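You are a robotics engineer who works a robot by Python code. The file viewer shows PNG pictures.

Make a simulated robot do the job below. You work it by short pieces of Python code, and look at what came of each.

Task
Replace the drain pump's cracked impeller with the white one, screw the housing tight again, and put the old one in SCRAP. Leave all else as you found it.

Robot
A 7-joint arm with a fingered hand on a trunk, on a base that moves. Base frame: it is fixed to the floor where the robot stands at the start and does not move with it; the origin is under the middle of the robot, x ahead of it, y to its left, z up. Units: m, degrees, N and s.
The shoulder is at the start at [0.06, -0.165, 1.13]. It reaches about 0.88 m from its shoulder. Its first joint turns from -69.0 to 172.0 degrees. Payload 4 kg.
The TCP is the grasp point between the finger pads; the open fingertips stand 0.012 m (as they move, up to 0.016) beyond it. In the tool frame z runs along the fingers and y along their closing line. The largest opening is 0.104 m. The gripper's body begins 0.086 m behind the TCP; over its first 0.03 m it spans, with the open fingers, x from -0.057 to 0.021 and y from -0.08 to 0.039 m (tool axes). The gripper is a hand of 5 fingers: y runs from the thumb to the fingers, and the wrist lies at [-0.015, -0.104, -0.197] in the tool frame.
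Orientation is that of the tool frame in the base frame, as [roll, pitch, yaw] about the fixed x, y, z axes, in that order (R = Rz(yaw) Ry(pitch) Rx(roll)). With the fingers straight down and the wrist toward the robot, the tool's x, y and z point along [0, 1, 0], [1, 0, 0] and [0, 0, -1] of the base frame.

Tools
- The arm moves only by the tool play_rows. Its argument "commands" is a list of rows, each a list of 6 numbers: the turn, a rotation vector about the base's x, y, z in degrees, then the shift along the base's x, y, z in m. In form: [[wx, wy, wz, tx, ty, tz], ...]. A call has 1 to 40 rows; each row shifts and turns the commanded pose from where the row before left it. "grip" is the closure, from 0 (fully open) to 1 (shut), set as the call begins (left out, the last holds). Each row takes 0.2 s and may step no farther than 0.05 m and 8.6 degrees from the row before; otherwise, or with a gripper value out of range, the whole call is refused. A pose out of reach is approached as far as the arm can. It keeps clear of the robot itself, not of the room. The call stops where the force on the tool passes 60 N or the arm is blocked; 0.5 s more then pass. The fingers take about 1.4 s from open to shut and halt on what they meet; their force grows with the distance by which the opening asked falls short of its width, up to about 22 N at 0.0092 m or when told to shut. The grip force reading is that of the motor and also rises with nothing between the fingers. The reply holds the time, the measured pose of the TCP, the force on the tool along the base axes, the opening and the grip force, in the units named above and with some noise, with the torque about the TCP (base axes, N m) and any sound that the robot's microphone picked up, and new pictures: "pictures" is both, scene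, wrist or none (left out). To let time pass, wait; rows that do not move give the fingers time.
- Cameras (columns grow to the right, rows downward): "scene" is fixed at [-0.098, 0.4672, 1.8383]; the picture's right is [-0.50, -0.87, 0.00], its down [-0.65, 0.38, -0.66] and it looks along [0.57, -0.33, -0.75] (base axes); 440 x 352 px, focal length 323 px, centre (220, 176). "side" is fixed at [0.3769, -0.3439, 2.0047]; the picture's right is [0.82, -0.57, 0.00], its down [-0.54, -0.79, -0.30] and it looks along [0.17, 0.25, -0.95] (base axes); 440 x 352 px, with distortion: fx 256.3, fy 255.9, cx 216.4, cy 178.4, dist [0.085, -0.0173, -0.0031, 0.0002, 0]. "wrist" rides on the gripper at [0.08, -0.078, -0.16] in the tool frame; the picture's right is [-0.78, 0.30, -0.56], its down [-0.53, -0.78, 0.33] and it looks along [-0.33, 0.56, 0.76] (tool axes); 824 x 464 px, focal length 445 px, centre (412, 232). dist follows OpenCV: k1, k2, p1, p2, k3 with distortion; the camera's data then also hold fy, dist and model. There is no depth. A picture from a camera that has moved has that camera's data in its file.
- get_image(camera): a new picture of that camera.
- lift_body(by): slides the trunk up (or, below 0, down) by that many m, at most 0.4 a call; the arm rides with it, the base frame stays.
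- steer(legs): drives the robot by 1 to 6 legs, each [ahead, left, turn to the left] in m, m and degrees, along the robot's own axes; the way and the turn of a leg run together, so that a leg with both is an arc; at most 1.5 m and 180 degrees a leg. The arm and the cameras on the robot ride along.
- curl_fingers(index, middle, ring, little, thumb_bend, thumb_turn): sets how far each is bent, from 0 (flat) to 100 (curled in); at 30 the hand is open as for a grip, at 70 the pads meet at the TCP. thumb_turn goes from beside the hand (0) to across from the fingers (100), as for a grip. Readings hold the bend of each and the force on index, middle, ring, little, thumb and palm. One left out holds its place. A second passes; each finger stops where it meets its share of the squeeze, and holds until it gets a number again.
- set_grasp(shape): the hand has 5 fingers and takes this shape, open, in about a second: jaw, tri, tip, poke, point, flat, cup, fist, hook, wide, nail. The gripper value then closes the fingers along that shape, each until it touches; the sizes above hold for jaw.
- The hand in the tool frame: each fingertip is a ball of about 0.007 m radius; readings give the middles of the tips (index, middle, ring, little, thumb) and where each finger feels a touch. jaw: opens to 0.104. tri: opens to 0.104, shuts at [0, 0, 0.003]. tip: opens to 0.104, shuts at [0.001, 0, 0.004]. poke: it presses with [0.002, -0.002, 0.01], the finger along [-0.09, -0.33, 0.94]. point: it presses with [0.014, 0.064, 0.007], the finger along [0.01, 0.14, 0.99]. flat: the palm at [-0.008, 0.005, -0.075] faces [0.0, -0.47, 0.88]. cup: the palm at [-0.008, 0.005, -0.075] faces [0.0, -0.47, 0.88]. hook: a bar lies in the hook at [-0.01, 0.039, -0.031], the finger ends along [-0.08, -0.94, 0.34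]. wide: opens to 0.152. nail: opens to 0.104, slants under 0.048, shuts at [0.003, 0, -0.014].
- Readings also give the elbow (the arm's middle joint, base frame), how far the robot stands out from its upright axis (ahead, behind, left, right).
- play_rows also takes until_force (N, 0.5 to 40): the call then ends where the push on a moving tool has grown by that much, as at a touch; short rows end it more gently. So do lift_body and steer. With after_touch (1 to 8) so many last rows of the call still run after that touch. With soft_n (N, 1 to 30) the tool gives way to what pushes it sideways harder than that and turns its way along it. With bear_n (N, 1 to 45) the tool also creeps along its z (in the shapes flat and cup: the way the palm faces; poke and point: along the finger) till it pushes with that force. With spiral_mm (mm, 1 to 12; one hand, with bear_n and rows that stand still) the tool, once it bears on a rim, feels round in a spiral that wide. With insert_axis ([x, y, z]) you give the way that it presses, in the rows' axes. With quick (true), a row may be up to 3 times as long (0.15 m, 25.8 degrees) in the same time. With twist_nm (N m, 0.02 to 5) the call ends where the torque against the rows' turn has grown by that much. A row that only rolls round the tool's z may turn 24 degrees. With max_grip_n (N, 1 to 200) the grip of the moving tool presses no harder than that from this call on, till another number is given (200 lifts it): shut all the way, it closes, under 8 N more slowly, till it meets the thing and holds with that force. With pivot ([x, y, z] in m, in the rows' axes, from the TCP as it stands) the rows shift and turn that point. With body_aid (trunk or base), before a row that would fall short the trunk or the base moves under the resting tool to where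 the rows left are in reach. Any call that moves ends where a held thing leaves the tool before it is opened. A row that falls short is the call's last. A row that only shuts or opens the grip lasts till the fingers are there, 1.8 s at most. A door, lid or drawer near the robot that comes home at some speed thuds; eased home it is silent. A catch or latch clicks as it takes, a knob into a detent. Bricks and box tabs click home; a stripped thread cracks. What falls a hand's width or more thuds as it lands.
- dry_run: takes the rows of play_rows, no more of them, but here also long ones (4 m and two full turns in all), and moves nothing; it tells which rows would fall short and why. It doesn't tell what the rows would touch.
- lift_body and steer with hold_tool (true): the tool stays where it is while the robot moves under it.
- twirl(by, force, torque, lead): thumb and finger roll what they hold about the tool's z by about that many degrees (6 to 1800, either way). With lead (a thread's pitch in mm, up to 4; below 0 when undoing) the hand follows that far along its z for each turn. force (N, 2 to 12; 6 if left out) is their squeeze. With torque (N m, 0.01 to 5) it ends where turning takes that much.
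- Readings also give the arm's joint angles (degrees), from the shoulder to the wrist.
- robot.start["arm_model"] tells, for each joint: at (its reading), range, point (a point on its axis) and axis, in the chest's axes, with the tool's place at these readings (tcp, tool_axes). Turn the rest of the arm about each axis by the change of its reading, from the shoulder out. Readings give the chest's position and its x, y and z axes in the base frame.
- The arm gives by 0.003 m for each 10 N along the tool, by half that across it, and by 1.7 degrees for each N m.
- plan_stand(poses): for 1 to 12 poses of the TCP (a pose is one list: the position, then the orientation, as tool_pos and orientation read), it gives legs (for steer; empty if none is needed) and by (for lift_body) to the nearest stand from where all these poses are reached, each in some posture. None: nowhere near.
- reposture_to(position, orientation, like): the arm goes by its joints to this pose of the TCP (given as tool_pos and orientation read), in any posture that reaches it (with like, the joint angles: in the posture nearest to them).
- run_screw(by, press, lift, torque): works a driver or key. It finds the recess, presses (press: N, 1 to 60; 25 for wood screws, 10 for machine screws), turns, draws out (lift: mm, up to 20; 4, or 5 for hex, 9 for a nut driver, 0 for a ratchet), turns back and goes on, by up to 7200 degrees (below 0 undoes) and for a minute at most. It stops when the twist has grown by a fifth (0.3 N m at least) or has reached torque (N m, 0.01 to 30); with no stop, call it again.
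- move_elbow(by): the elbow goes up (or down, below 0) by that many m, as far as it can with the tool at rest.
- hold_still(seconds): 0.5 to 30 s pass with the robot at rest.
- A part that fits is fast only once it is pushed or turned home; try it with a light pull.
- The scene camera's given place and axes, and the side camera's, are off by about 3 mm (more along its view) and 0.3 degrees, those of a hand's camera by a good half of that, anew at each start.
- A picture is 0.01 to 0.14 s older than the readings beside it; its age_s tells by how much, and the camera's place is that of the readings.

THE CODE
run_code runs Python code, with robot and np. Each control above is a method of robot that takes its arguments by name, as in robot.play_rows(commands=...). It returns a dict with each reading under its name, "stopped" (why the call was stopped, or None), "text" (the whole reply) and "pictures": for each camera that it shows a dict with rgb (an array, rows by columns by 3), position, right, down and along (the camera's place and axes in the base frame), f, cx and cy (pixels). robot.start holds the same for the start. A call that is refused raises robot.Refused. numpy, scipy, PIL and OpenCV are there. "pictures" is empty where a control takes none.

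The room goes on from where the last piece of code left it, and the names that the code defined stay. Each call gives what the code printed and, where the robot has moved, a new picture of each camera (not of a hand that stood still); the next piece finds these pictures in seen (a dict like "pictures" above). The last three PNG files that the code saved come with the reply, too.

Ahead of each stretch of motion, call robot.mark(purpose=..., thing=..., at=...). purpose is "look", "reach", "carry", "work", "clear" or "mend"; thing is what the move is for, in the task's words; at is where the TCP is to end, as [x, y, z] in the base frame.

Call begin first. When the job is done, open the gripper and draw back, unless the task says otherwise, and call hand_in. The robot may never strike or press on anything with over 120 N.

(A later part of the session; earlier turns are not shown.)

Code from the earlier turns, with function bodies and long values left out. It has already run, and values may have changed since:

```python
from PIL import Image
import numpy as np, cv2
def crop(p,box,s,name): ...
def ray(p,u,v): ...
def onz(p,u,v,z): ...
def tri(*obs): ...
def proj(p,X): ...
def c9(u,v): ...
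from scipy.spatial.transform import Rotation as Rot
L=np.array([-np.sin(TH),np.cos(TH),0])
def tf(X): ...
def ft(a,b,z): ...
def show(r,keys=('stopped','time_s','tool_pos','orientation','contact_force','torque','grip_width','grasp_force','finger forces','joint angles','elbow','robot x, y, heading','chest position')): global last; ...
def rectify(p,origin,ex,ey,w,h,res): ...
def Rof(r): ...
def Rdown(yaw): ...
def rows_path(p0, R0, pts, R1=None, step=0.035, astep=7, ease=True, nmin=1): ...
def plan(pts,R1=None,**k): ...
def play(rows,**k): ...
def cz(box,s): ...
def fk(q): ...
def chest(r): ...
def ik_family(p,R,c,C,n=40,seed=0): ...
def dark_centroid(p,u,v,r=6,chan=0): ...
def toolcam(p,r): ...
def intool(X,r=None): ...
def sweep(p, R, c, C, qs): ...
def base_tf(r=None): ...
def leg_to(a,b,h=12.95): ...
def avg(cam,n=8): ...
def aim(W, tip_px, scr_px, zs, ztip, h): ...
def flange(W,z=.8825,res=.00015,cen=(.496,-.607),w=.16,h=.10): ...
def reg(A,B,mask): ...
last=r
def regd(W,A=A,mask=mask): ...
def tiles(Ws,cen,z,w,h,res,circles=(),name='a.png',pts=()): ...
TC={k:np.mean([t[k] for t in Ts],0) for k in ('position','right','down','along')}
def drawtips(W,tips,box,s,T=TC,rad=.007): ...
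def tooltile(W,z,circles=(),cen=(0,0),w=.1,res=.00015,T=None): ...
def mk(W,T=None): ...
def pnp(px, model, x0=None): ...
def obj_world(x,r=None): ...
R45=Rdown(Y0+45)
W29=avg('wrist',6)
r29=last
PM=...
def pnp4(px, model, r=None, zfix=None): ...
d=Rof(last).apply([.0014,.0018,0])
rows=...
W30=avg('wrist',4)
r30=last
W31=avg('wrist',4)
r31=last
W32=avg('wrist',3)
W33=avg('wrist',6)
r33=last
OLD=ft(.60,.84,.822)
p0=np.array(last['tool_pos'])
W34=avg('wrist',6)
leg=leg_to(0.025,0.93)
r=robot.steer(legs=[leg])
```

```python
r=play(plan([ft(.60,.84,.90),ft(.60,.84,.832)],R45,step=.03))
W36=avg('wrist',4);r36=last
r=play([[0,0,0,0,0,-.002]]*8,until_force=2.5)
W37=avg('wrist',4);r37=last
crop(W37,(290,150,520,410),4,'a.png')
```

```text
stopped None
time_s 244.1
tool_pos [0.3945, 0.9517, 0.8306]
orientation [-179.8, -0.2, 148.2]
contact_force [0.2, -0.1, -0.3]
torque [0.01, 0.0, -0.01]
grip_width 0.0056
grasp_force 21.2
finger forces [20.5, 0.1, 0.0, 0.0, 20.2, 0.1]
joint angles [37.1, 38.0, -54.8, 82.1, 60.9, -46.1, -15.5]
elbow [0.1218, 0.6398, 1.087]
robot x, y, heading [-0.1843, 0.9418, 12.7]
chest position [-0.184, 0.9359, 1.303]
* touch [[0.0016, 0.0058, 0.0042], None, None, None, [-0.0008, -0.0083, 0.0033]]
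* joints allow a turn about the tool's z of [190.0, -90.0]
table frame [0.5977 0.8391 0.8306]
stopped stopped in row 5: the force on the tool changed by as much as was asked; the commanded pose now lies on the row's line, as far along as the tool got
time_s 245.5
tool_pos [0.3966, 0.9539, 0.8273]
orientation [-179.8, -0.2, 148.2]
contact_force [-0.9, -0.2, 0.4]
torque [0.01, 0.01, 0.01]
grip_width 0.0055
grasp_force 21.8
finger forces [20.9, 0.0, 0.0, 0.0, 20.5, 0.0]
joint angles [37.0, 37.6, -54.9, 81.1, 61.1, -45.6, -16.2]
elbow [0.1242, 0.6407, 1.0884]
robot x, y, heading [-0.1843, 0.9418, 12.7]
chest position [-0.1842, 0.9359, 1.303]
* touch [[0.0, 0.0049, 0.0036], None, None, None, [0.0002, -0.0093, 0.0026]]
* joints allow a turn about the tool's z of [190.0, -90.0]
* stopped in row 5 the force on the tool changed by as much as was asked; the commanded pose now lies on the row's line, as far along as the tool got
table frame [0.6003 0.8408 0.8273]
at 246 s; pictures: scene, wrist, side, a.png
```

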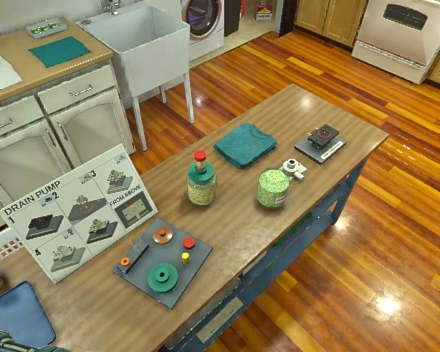

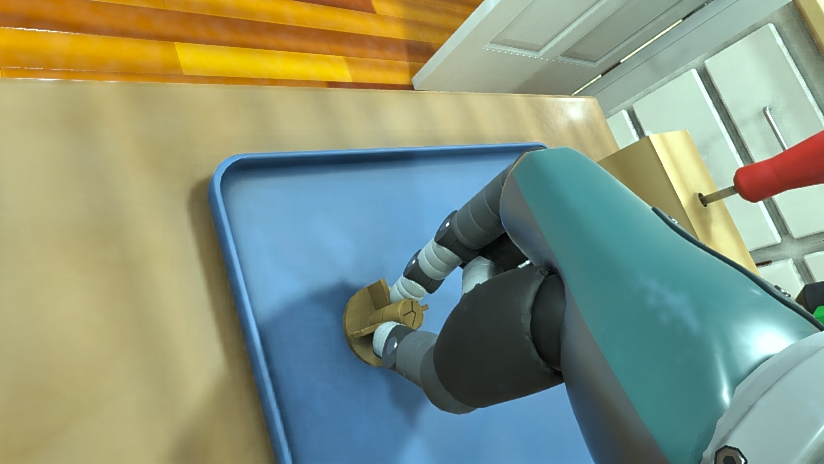

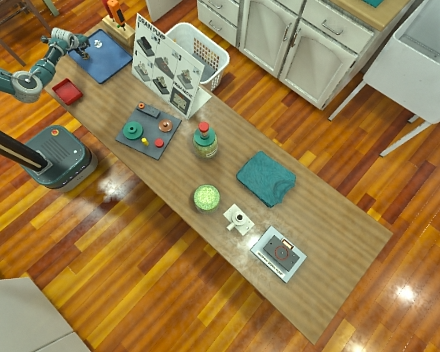

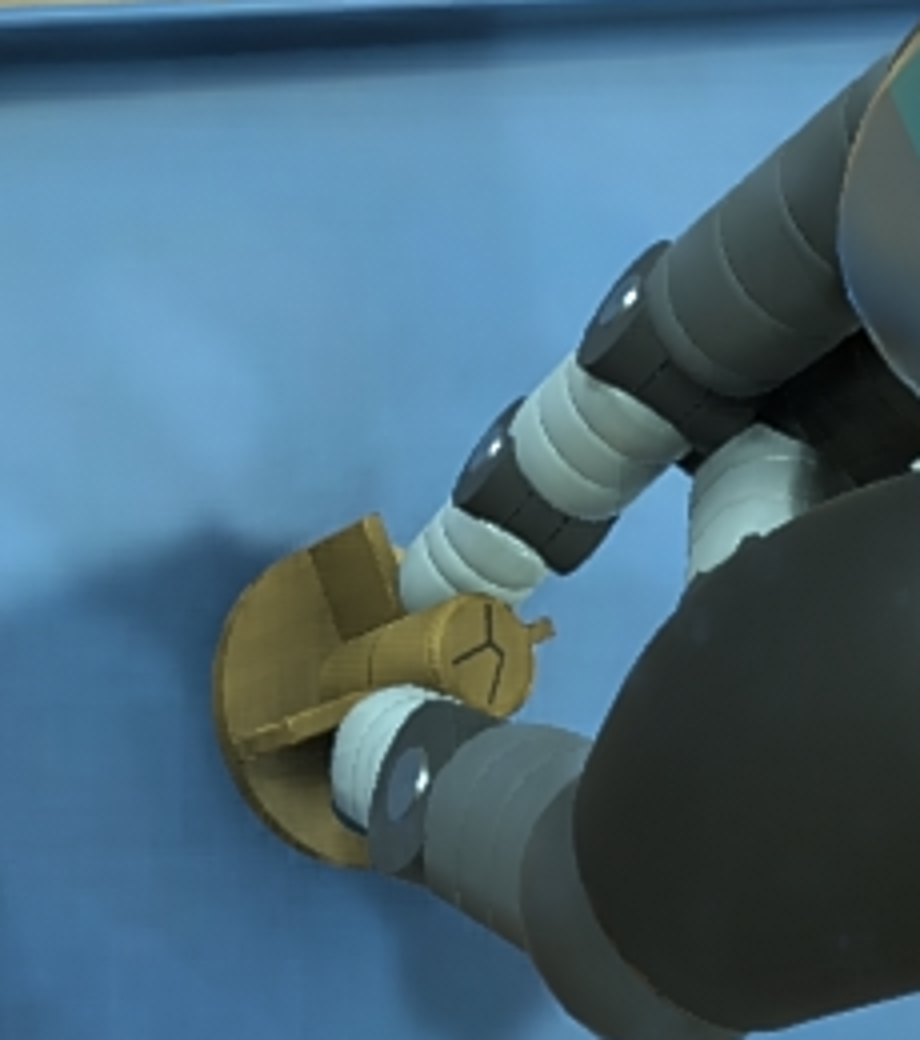

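```python
robot.mark(purpose='clear',thing='cracked impeller',at=list(map(float,ft(.60,.84,.87))))
r=play([[0]*6],grip=0.64)
W38=avg('wrist',3);r38=last
NG=ft(.7005,.8485,.826)-0.0005*R45.apply([0,1,0])
robot.mark(purpose='reach',thing='white impeller',at=list(map(float,NG)))
p0=np.array(last['tool_pos'])
r=play(plan([p0+[0,0,.055],NG+[0,0,.06],NG+[0,0,.028]],R45,step=.02))
W39=avg('wrist',6);r39=last
Image.fromarray(np.hstack([tooltile(W39,last['tool_pos'][2]-z,(.0073,.0187),(0,.0003),w=.08,res=.00012) for z in (.826-.0165,.826+.007)])).save('a.png')
Image.fromarray(np.hstack([tooltile(W38,z,(.0073,.0187),(0,.0003),w=.08,res=.00012) for z in (.0165,-.007)])).save('b.png')
```

```text
stopped None
time_s 247.2
tool_pos [0.3966, 0.9512, 0.8251]
orientation [-179.7, -0.2, 148.0]
contact_force [0.7, 1.0, -0.1]
torque [0.02, 0.0, -0.01]
grip_width 0.0399
grasp_force 0.0
finger forces [0.0, 0.0, 0.0, 0.0, 0.1, 0.0]
joint angles [36.9, 37.6, -54.9, 81.2, 60.9, -45.5, -16.0]
elbow [0.1223, 0.6418, 1.0841]
robot x, y, heading [-0.1843, 0.9418, 12.7]
chest position [-0.184, 0.9359, 1.303]
* mean force [-0.13, 0.07, 0.22]
* joints allow a turn about the tool's z of [190.0, -90.0]
table frame [0.5997 0.8381 0.8251]
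stopped None
time_s 249.9
tool_pos [0.4926, 0.9851, 0.8553]
orientation [179.7, 0.2, 147.5]
contact_force [-0.7, -0.2, 0.4]
torque [0.0, -0.01, 0.0]
grip_width 0.04
grasp_force 0.0
finger forces [0.0, 0.0, 0.0, 0.0, 0.1, 0.1]
joint angles [49.3, 24.8, -52.5, 56.7, 68.2, -49.2, -30.2]
elbow [0.1761, 0.7223, 1.1091]
robot x, y, heading [-0.1843, 0.9418, 12.7]
chest position [-0.1835, 0.9374, 1.3022]
* joints allow a turn about the tool's z of [130.0, -30.0]
table frame [0.7008 0.8497 0.8553]
at 250 s; pictures: scene, wrist, side, a.png, b.png
```

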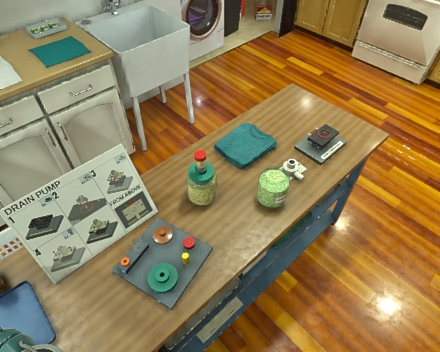

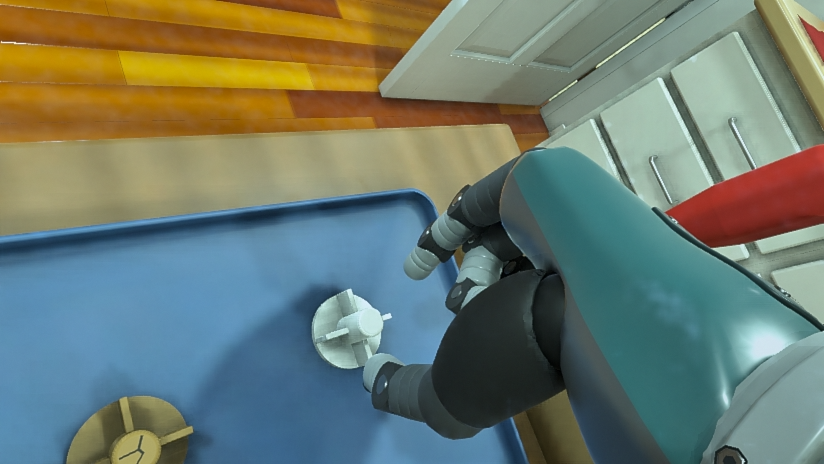

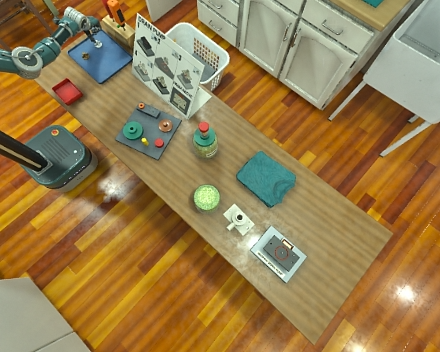

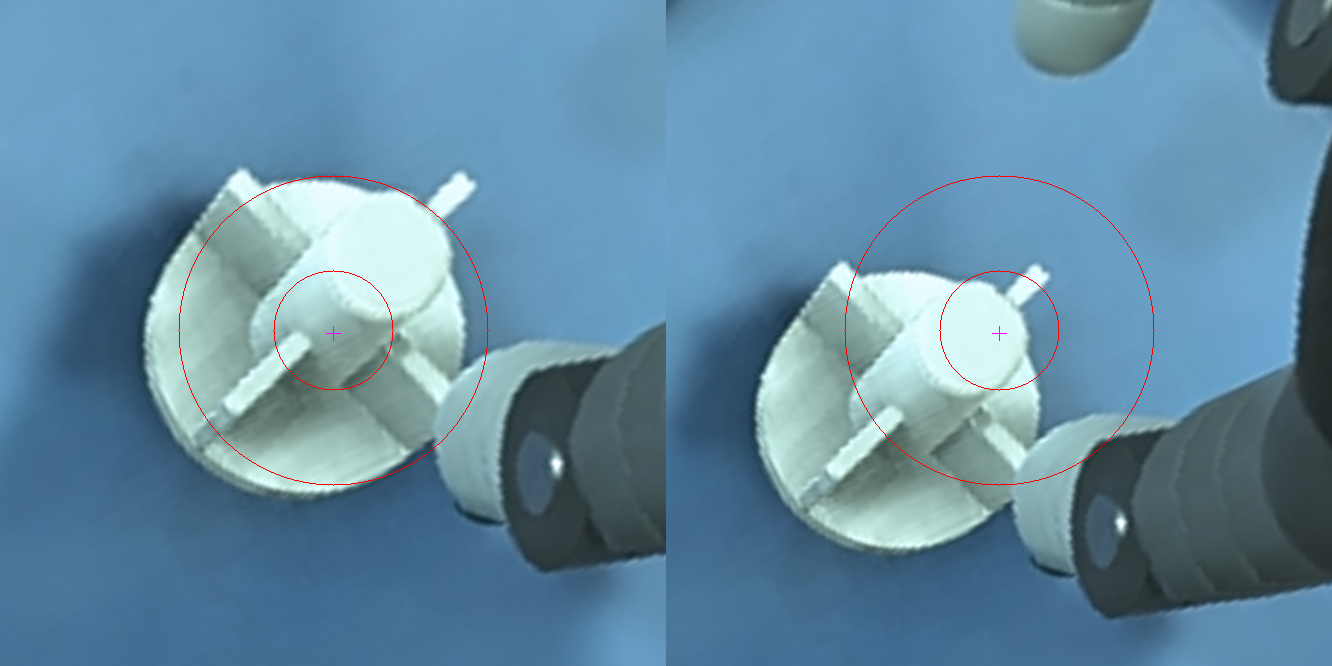

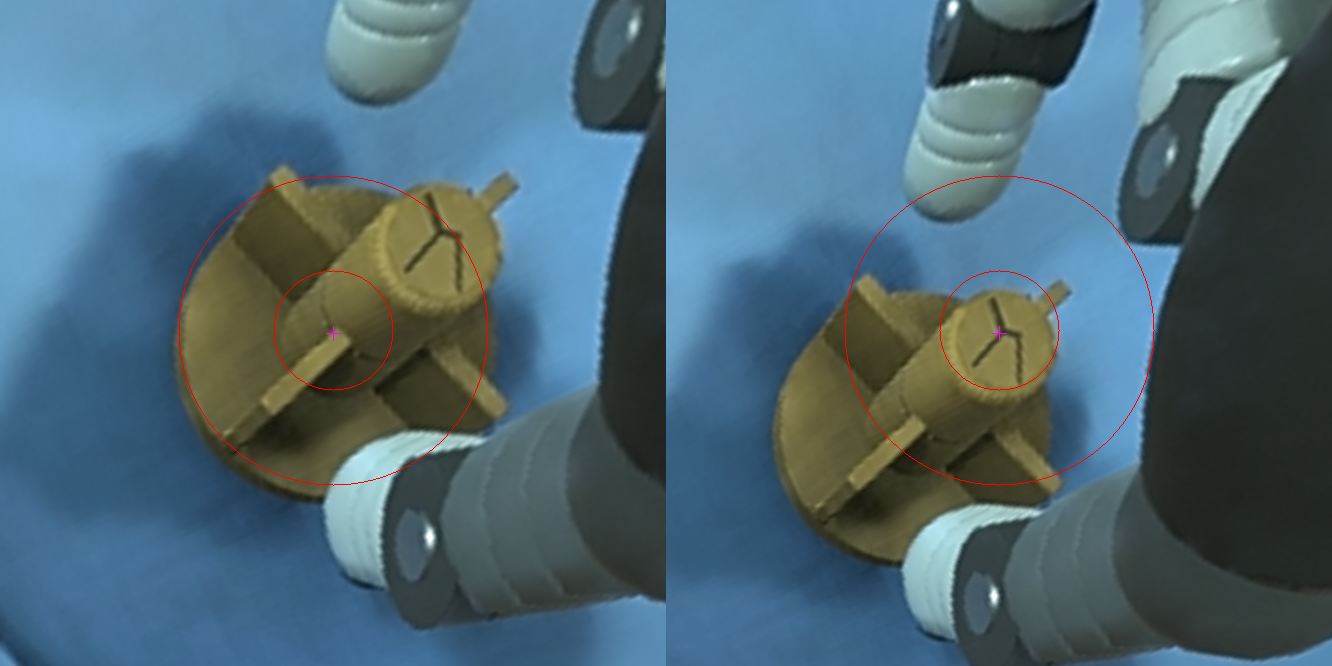

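```python
d=Rof(last).apply([.003,.0005,0]);dz=.8255-last['tool_pos'][2]
rows=[[0,0,0,d[0]*.6,d[1]*.6,dz*.2],[0,0,0,d[0]*.4,d[1]*.4,dz*.3],[0,0,0,0,0,dz*.28],[0,0,0,0,0,dz*.16],[0,0,0,0,0,dz*.06]]
r=play(rows)
W40=avg('wrist',4);r40=last
Image.fromarray(np.hstack([tooltile(W40,z,(.0073,.0187),(0,-.0005),w=.08,res=.00012) for z in (.0165,-.007)])).save('a.png')
```

```text
stopped None
time_s 251.0
tool_pos [0.4906, 0.9883, 0.8242]
orientation [179.7, 0.1, 147.5]
contact_force [-1.2, 0.6, -0.1]
torque [0.01, 0.01, -0.01]
grip_width 0.04
grasp_force 0.0
finger forces [0.0, 0.0, 0.0, 0.0, 0.0, 0.1]
joint angles [47.8, 22.4, -52.3, 52.0, 68.9, -46.3, -33.9]
elbow [0.1742, 0.735, 1.0943]
robot x, y, heading [-0.1843, 0.9418, 12.7]
chest position [-0.1835, 0.9374, 1.3022]
* joints allow a turn about the tool's z of [120.0, -30.0]
table frame [0.6996 0.8532 0.8242]
at 251 s; pictures: scene, wrist, side, a.png
```

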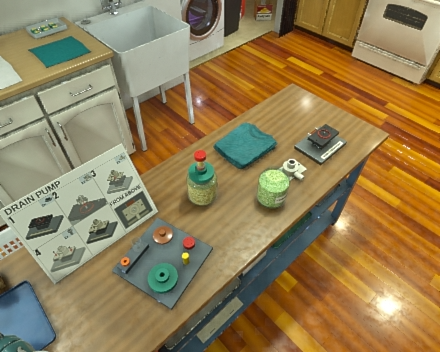

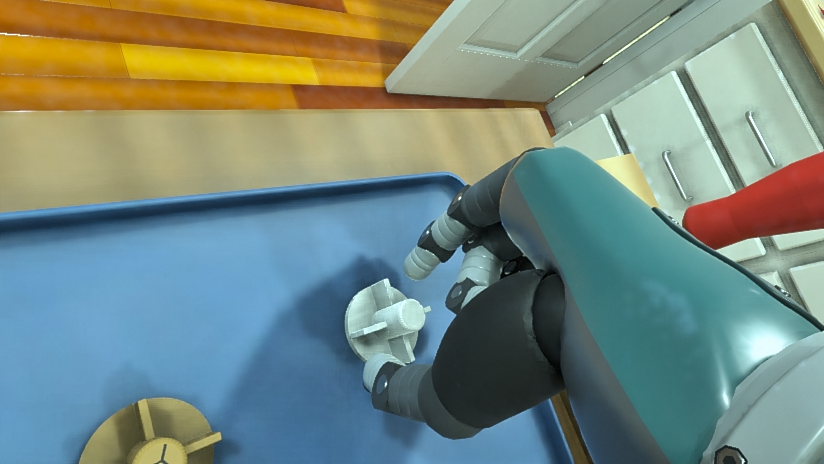

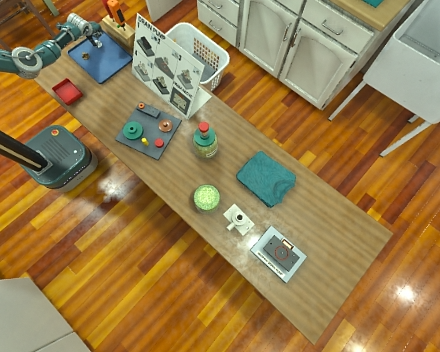

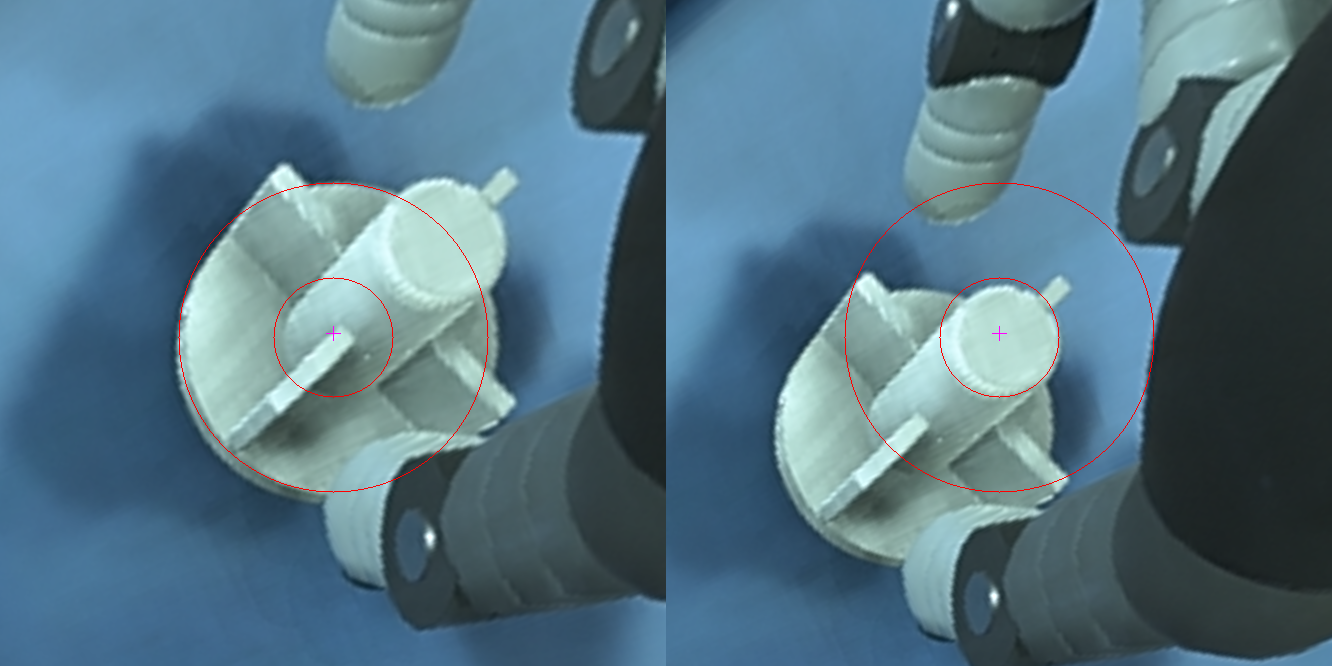

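```python
r=play([[0]*6],grip=1.0)
if r['grasp_force']<15: r=play([[0]*6]*3)
print(r['fingertips'])
if r['grasp_force']>15 and r['grip_width']>0.003:
    robot.mark(purpose='carry',thing='white impeller, onto the pump shaft',at=list(map(float,ft(.494,-.607,.897))))
    p0=np.array(last['tool_pos'])
    r=play(plan([p0+[0,0,.06],ft(.62,.82,.97),ft(.53,.79,.985)],R45,step=.035))
    W41=avg('wrist',4);r41=last
    Image.fromarray(np.hstack([tooltile(W41,z,(.0073,.0187),(0,-.0005),w=.08,res=.00012) for z in (.0165,-.007)])).save('a.png')
    if r['grip_width']>0.003:
        leg=leg_to(-0.01,-0.39);print(leg)
        r=robot.steer(legs=[leg]);show(r);print(base_tf())
        W42=avg('wrist',6);r42=last
```

```text
stopped None
time_s 253.1
tool_pos [0.4906, 0.9883, 0.8239]
orientation [179.7, 0.2, 147.5]
contact_force [-0.2, -1.0, 1.9]
torque [-0.01, 0.02, 0.01]
grip_width 0.0089
grasp_force 22.0
finger forces [19.5, 0.1, 0.0, 0.0, 20.0, 0.0]
joint angles [47.8, 22.3, -52.3, 52.0, 68.8, -46.2, -33.9]
elbow [0.1725, 0.7318, 1.0954]
robot x, y, heading [-0.1843, 0.9418, 12.7]
chest position [-0.1836, 0.9373, 1.3022]
* mean force [-0.16, -0.05, 0.16]
* touch [[0.0003, 0.0048, 0.0038], None, None, None, [-0.0008, -0.0078, 0.0016]]
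* joints allow a turn about the tool's z of [120.0, -30.0]
table frame [0.6996 0.8532 0.8239]
[[0.0022, 0.0086, 0.0038], [-0.0086, -0.0042, -0.0511], [-0.0256, -0.0078, -0.06], [-0.0357, -0.0076, -0.0667], [-0.0003, -0.0126, 0.002]]
stopped None
time_s 255.5
tool_pos [0.3389, 0.8878, 0.987]
orientation [-180.0, 0.0, 148.0]
contact_force [0.0, -0.3, 0.1]
torque [0.02, 0.0, 0.02]
grip_width 0.0087
grasp_force 22.0
finger forces [19.9, 0.1, 0.0, 0.1, 19.6, 0.0]
joint angles [38.1, 58.8, -46.3, 111.9, 68.2, -58.6, -3.5]
elbow [0.0918, 0.5423, 1.16]
robot x, y, heading [-0.1843, 0.9418, 12.7]
chest position [-0.1852, 0.9347, 1.303]
* touch [[0.0015, 0.0041, 0.0037], None, None, None, [0.0002, -0.0079, 0.0027]]
* joints allow a turn about the tool's z of [90.0, -180.0]
table frame [0.5292 0.7893 0.987 ]
[-0.03850201691567026, -1.3492352221610633, 0.25]
stopped None
time_s 264.7
tool_pos [0.6026, -0.4698, 0.986]
orientation [-179.9, -0.1, 147.5]
contact_force [-0.1, -0.1, -0.4]
torque [0.01, 0.0, -0.01]
grip_width 0.0088
grasp_force 21.9
finger forces [20.9, 0.1, 0.1, 0.0, 20.3, 0.0]
joint angles [38.2, 58.6, -46.4, 111.9, 68.2, -58.8, -3.5]
elbow [0.3575, -0.8113, 1.1621]
robot x, y, heading [0.0759, -0.4145, 12.5]
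chest position [0.0798, -0.418, 1.3019]
* touch [[0.0002, 0.0047, 0.0037], None, None, None, [0.0007, -0.0076, 0.0016]]
table frame [ 0.482  -0.5929  0.986 ]
(np.float64(-0.0189201684821448), np.float64(-0.4209668481301197), 12.5)
at 265 s; pictures: scene, wrist, side, a.png
```

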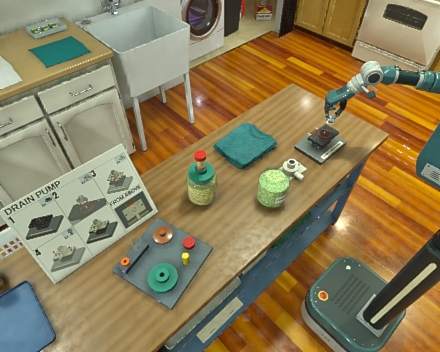

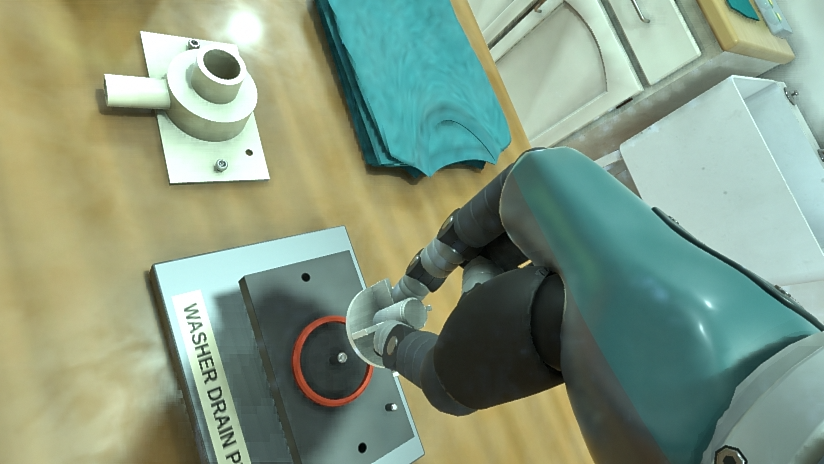

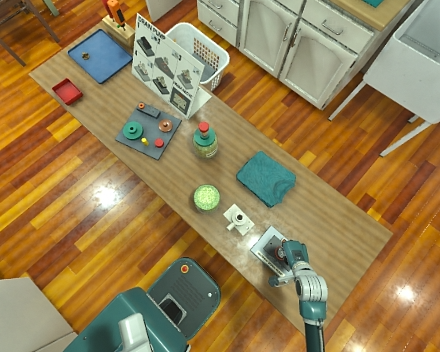

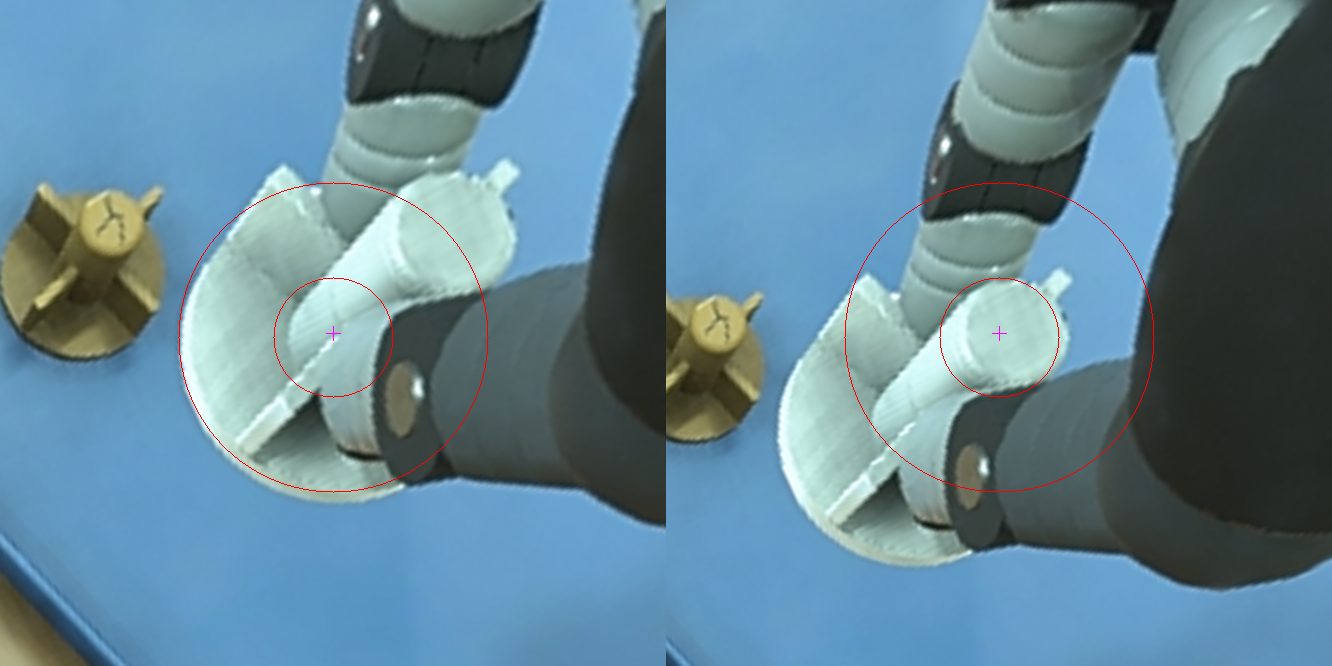

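```python
def imp_draw(W,x,box=(335,270,445,375),s=10):
    im=cv2.resize(W['rgb'][box[1]:box[3],box[0]:box[2]],None,fx=s,fy=s,interpolation=cv2.INTER_CUBIC).copy()
    R=Rot.from_rotvec([x[3],x[4],0],degrees=True).as_matrix()@Rot.from_euler('z',x[5],degrees=True).as_matrix()
    def P(q): return (proj(TC,np.array(x[:3])+R@np.array(q))-box[:2])*s
    for rad,z in ((.0189,0),(.0189,.002),(.0069,-.0228),(.0069,0)):
        pts=np.array([P([rad*np.cos(k),rad*np.sin(k),z]) for k in np.linspace(0,2*np.pi,60)])
        cv2.polylines(im,[pts.astype(np.int32)],True,(255,0,0),1)
    for k in np.radians([45,135,225,315]):
        u=np.array([np.cos(k),np.sin(k),0])
        cv2.polylines(im,[np.array([P(u*.007+[0,0,-.0115]),P(u*.0187+[0,0,-.0115]),P(u*.0187)]).astype(np.int32)],False,(255,0,255),1)
    return im
Image.fromarray(imp_draw(W40,[-.0007,-.0006,.0165,0,0,0])).save('a.png')
Image.fromarray(imp_draw(W42,[-.0007,-.0006,.0165,0,0,0])).save('b.png')
crop(W42,(280,305,410,425),8,'c.png')
```

```text
at 265 s; pictures: a.png, b.png, c.png
```

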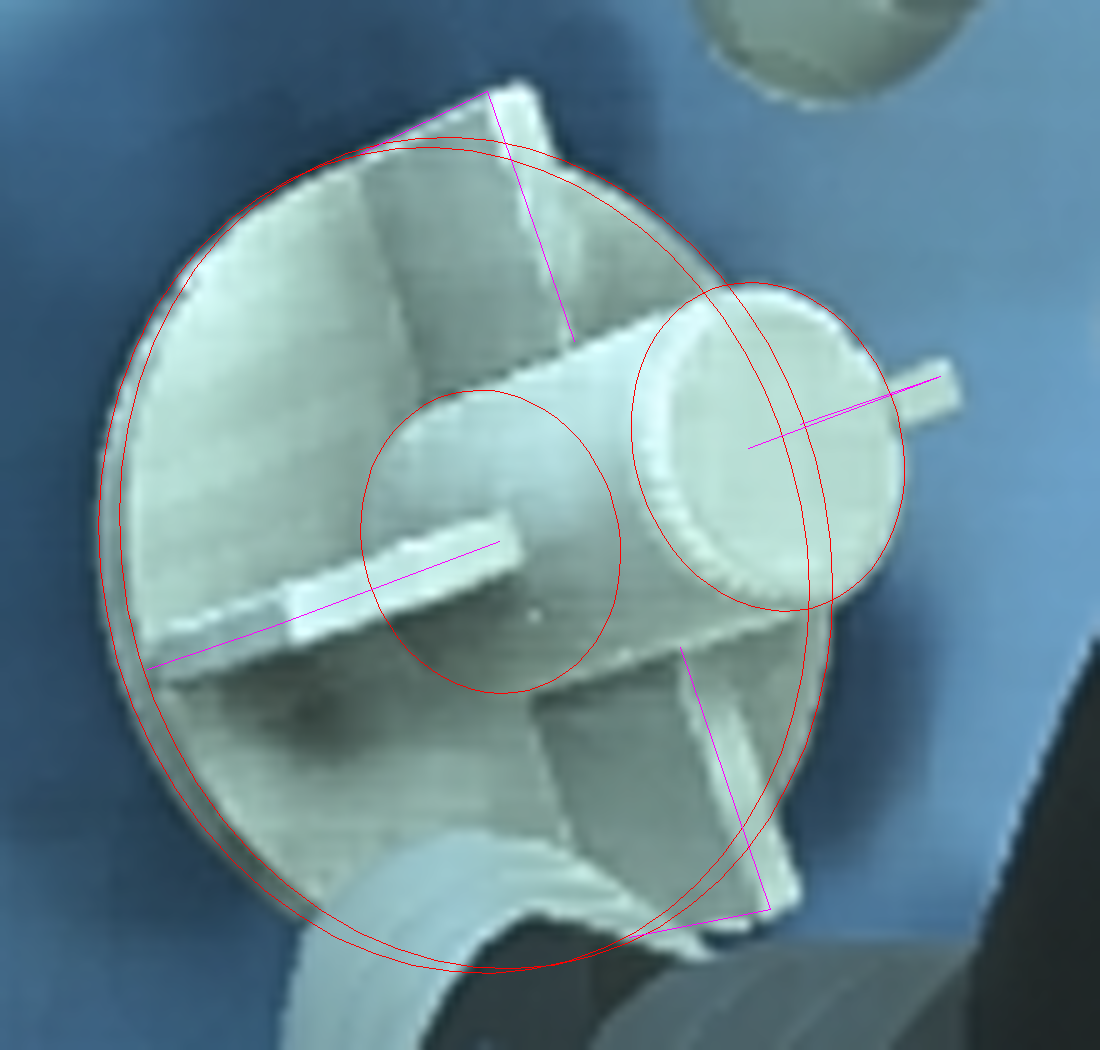

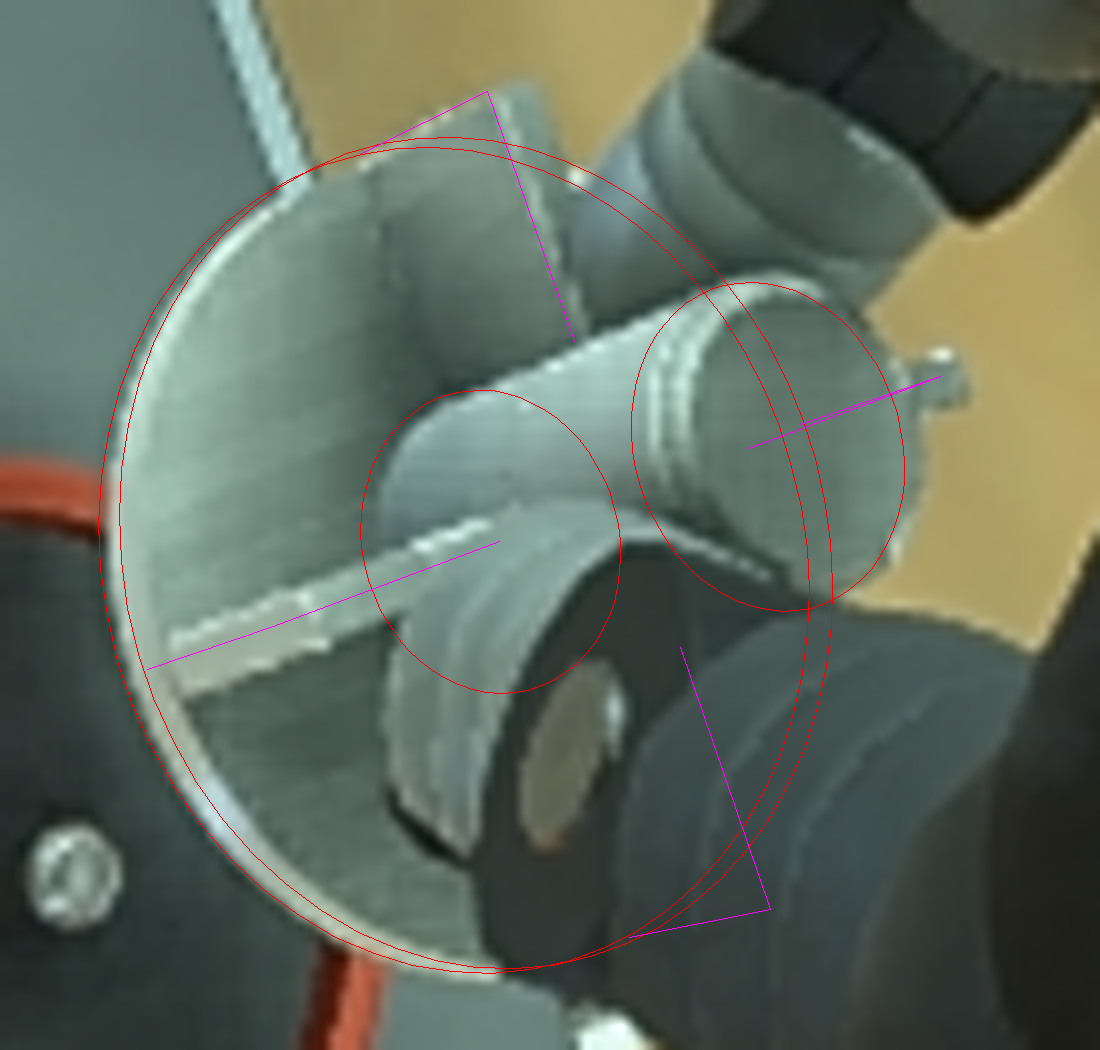

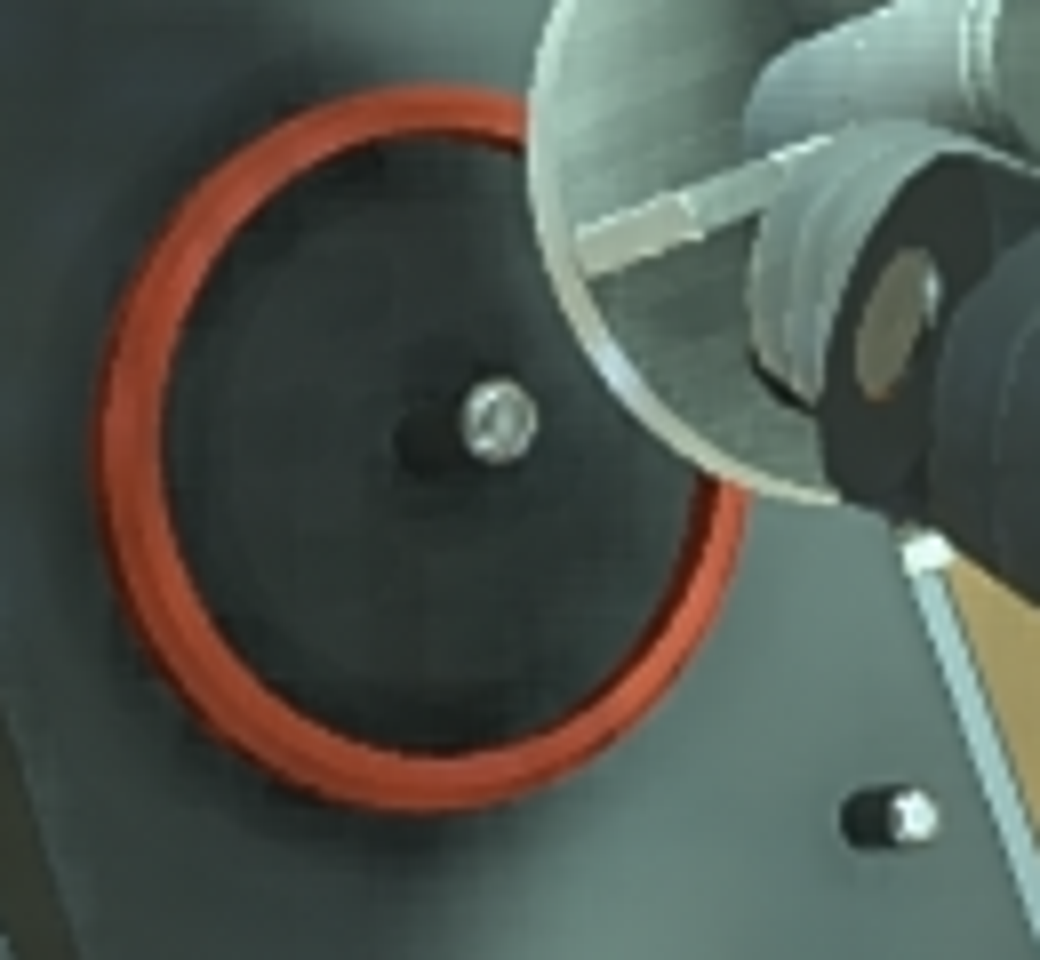

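```python
def holes(W,g1,g2,r=9):
    a=dark_centroid(W,*g1,r,1);b=dark_centroid(W,*g2,r,1)
    a=dark_centroid(W,*a,r,1);b=dark_centroid(W,*b,r,1)
    return dict(h1=a,h2=b)
for W,r_,g in ((W29,r29,((317,229),(386,434))),(W30,r30,((343,212),(421,441))),(W31,r31,((342,214),(421,442))),(W33,r33,((311,238),(377,438))),(W42,r42,((305,277),(362,447)))):
    h=holes(W,*g);x4,e=pnp4(h,PM,r_);print(x4,intool(ft(*x4[:3]),r_))
xs=x4
T42=mk(W42)
for z in (.008,.010,.012,.014):
    o,d=ray(T42,342.3,357.6);o=np.array(r42['tool_pos'])+Rof(r42).apply(o);d=Rof(r42).apply(d)
    print(z,tf(o+d*(xs[2]+z-o[2])/d[2])-xs[:3])
```

```text
[ 0.4951 -0.6046  0.8767  0.2837] [0.0011 0.0031 0.0509]
[ 0.4947 -0.6054  0.8758  0.2529] [-0.0004  0.0016  0.0213]
[ 0.4945 -0.6059  0.8761  0.2301] [-0.0006  0.0006  0.0212]
[ 0.4961 -0.6071  0.8774  0.2214] [-0.0003  0.0016  0.0611]
[ 0.4954 -0.6052  0.8775  0.2841] [-0.0184  0.0012  0.1085]
0.008 [ 0.0025 -0.0002  0.008 ]
0.01 [ 0.0015 -0.0001  0.01  ]
0.012 [ 0.0006 -0.      0.012 ]
0.014 [-0.0004  0.0001  0.014 ]
at 265 s; pictures: none, as the robot has not moved
```

```python
AIM=np.array([-.0016,.0001])
tg=ft(*xs[:3])-R45.apply([AIM[0],AIM[1],.040])
r=play(plan([tg+[0,0,.025],tg],R45,step=.02))
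W43=avg('wrist',6);r43=last
g=[proj(TC,intool(ft(*xs[:3])+s*.0555*L)) for s in (1,-1)]
h=holes(W43,*g);x4,e=pnp4(h,PM);print(h,x4,intool(ft(*x4[:3])))
Image.fromarray(imp_draw(W43,[-.0007,-.0006,.0165,0,0,0],box=(300,255,445,400),s=7)).save('b.png')
```

```text
stopped None
time_s 266.4
tool_pos [0.6172, -0.4783, 0.9172]
orientation [-179.8, 0.3, 148.0]
contact_force [0.1, -0.1, -0.6]
torque [-0.03, -0.01, -0.01]
grip_width 0.0088
grasp_force 22.1
finger forces [20.8, 0.0, 0.0, 0.0, 20.4, 0.0]
joint angles [33.6, 55.5, -48.6, 103.0, 66.8, -51.4, -11.3]
elbow [0.3498, -0.8006, 1.1391]
robot x, y, heading [0.0758, -0.4142, 12.5]
chest position [0.0794, -0.4176, 1.3019]
* touch [[0.0, 0.0041, 0.004], None, None, None, [0.0007, -0.0087, 0.0024]]
* joints allow a turn about the tool's z of [110.0, -170.0]
table frame [ 0.4943 -0.6044  0.9172]
{'h1': (np.float64(327.0692013129103), np.float64(228.11747811816193)), 'h2': (np.float64(397.48009566424935), np.float64(440.6751272951705))} [ 0.496  -0.6049  0.8756  0.194 ] [-0.0013  0.001   0.0416]
at 266 s; pictures: scene, wrist, side, b.png
```

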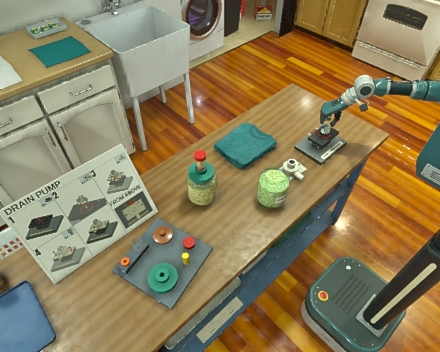

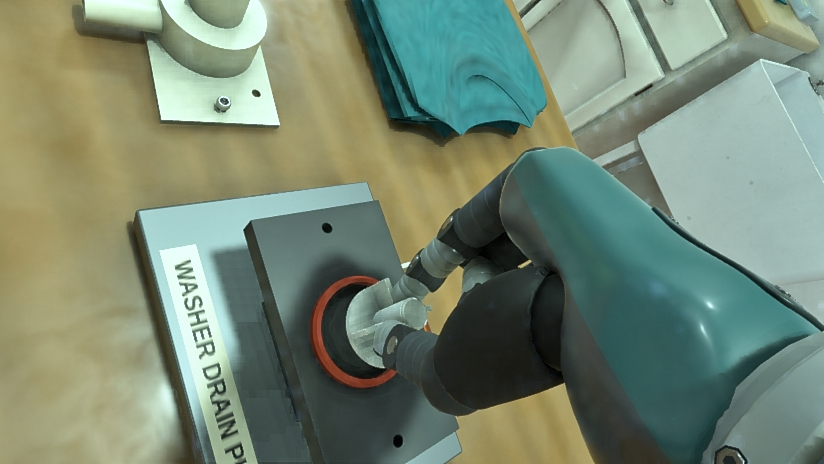

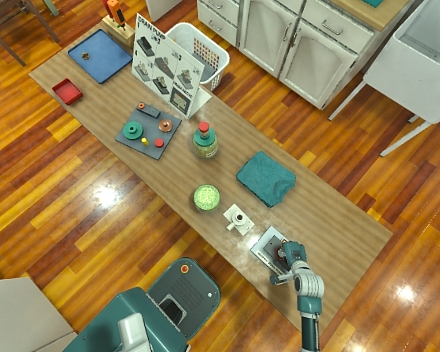

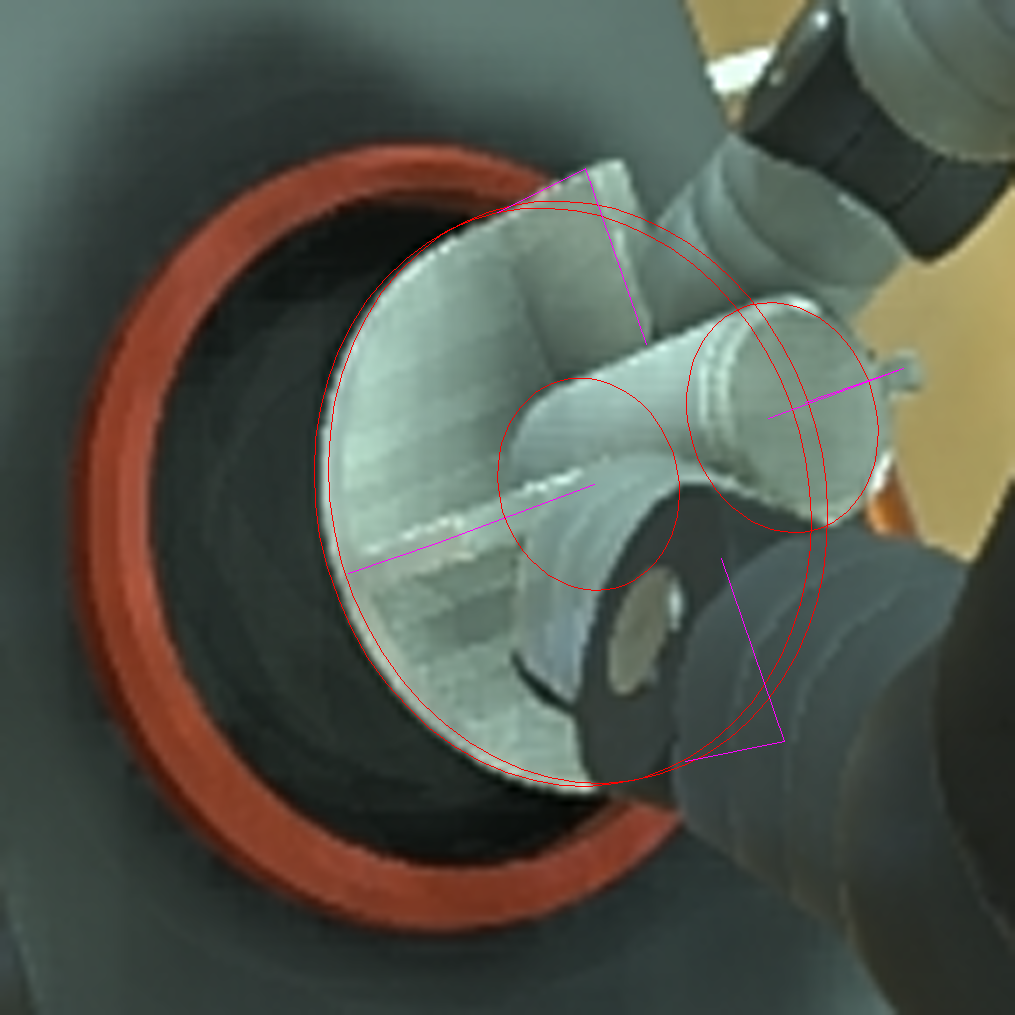

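```python
robot.mark(purpose='work',thing='white impeller: push it home on the shaft',at=list(map(float,np.array(last['tool_pos'])+[0,0,-.021])))
d=Rof(last).apply([.0003,.0006,0])
r=play([[0,0,0,d[0],d[1],-.002]]+[[0,0,0,0,0,-.002]]*12,until_force=5)
W44=avg('wrist',6);r44=last
g=[proj(TC,intool(ft(*x4[:3])+s*.0555*L)) for s in (1,-1)]
h=holes(W44,*g);x5,e=pnp4(h,PM);print(h,x5,intool(ft(*x5[:3])))
crop(W44,(290,230,470,410),5,'a.png');crop(W31,(290,230,470,410),5,'b.png')
```

```text
stopped stopped in row 13: the force on the tool changed by as much as was asked; the commanded pose now lies on the row's line, as far along as the tool got
time_s 269.5
tool_pos [0.617, -0.478, 0.8958]
orientation [-179.9, 0.3, 148.0]
contact_force [-0.2, 0.8, 1.6]
torque [-0.01, -0.02, -0.03]
grip_width 0.0077
grasp_force 22.0
finger forces [20.0, 0.0, 0.1, 0.0, 20.3, 0.0]
joint angles [32.1, 54.3, -49.3, 100.8, 66.0, -49.2, -12.7]
elbow [0.3475, -0.7972, 1.1317]
robot x, y, heading [0.0758, -0.4143, 12.5]
chest position [0.0785, -0.4175, 1.3023]
* touch [[-0.0002, 0.005, 0.0041], None, None, None, [-0.0005, -0.0081, 0.0015]]
* joints allow a turn about the tool's z of [150.0, -170.0]
* stopped in row 13 the force on the tool changed by as much as was asked; the commanded pose now lies on the row's line, as far along as the tool got
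table frame [ 0.4942 -0.6041  0.8958]
{'h1': (np.float64(344.7111785207177), np.float64(215.71208209629535)), 'h2': (np.float64(422.7971302428255), np.float64(445.3416482707873))} [ 0.4951 -0.6056  0.8757  0.1957] [-0.0016 -0.0004  0.0201]
at 270 s; pictures: scene, wrist, side, a.png, b.png
```

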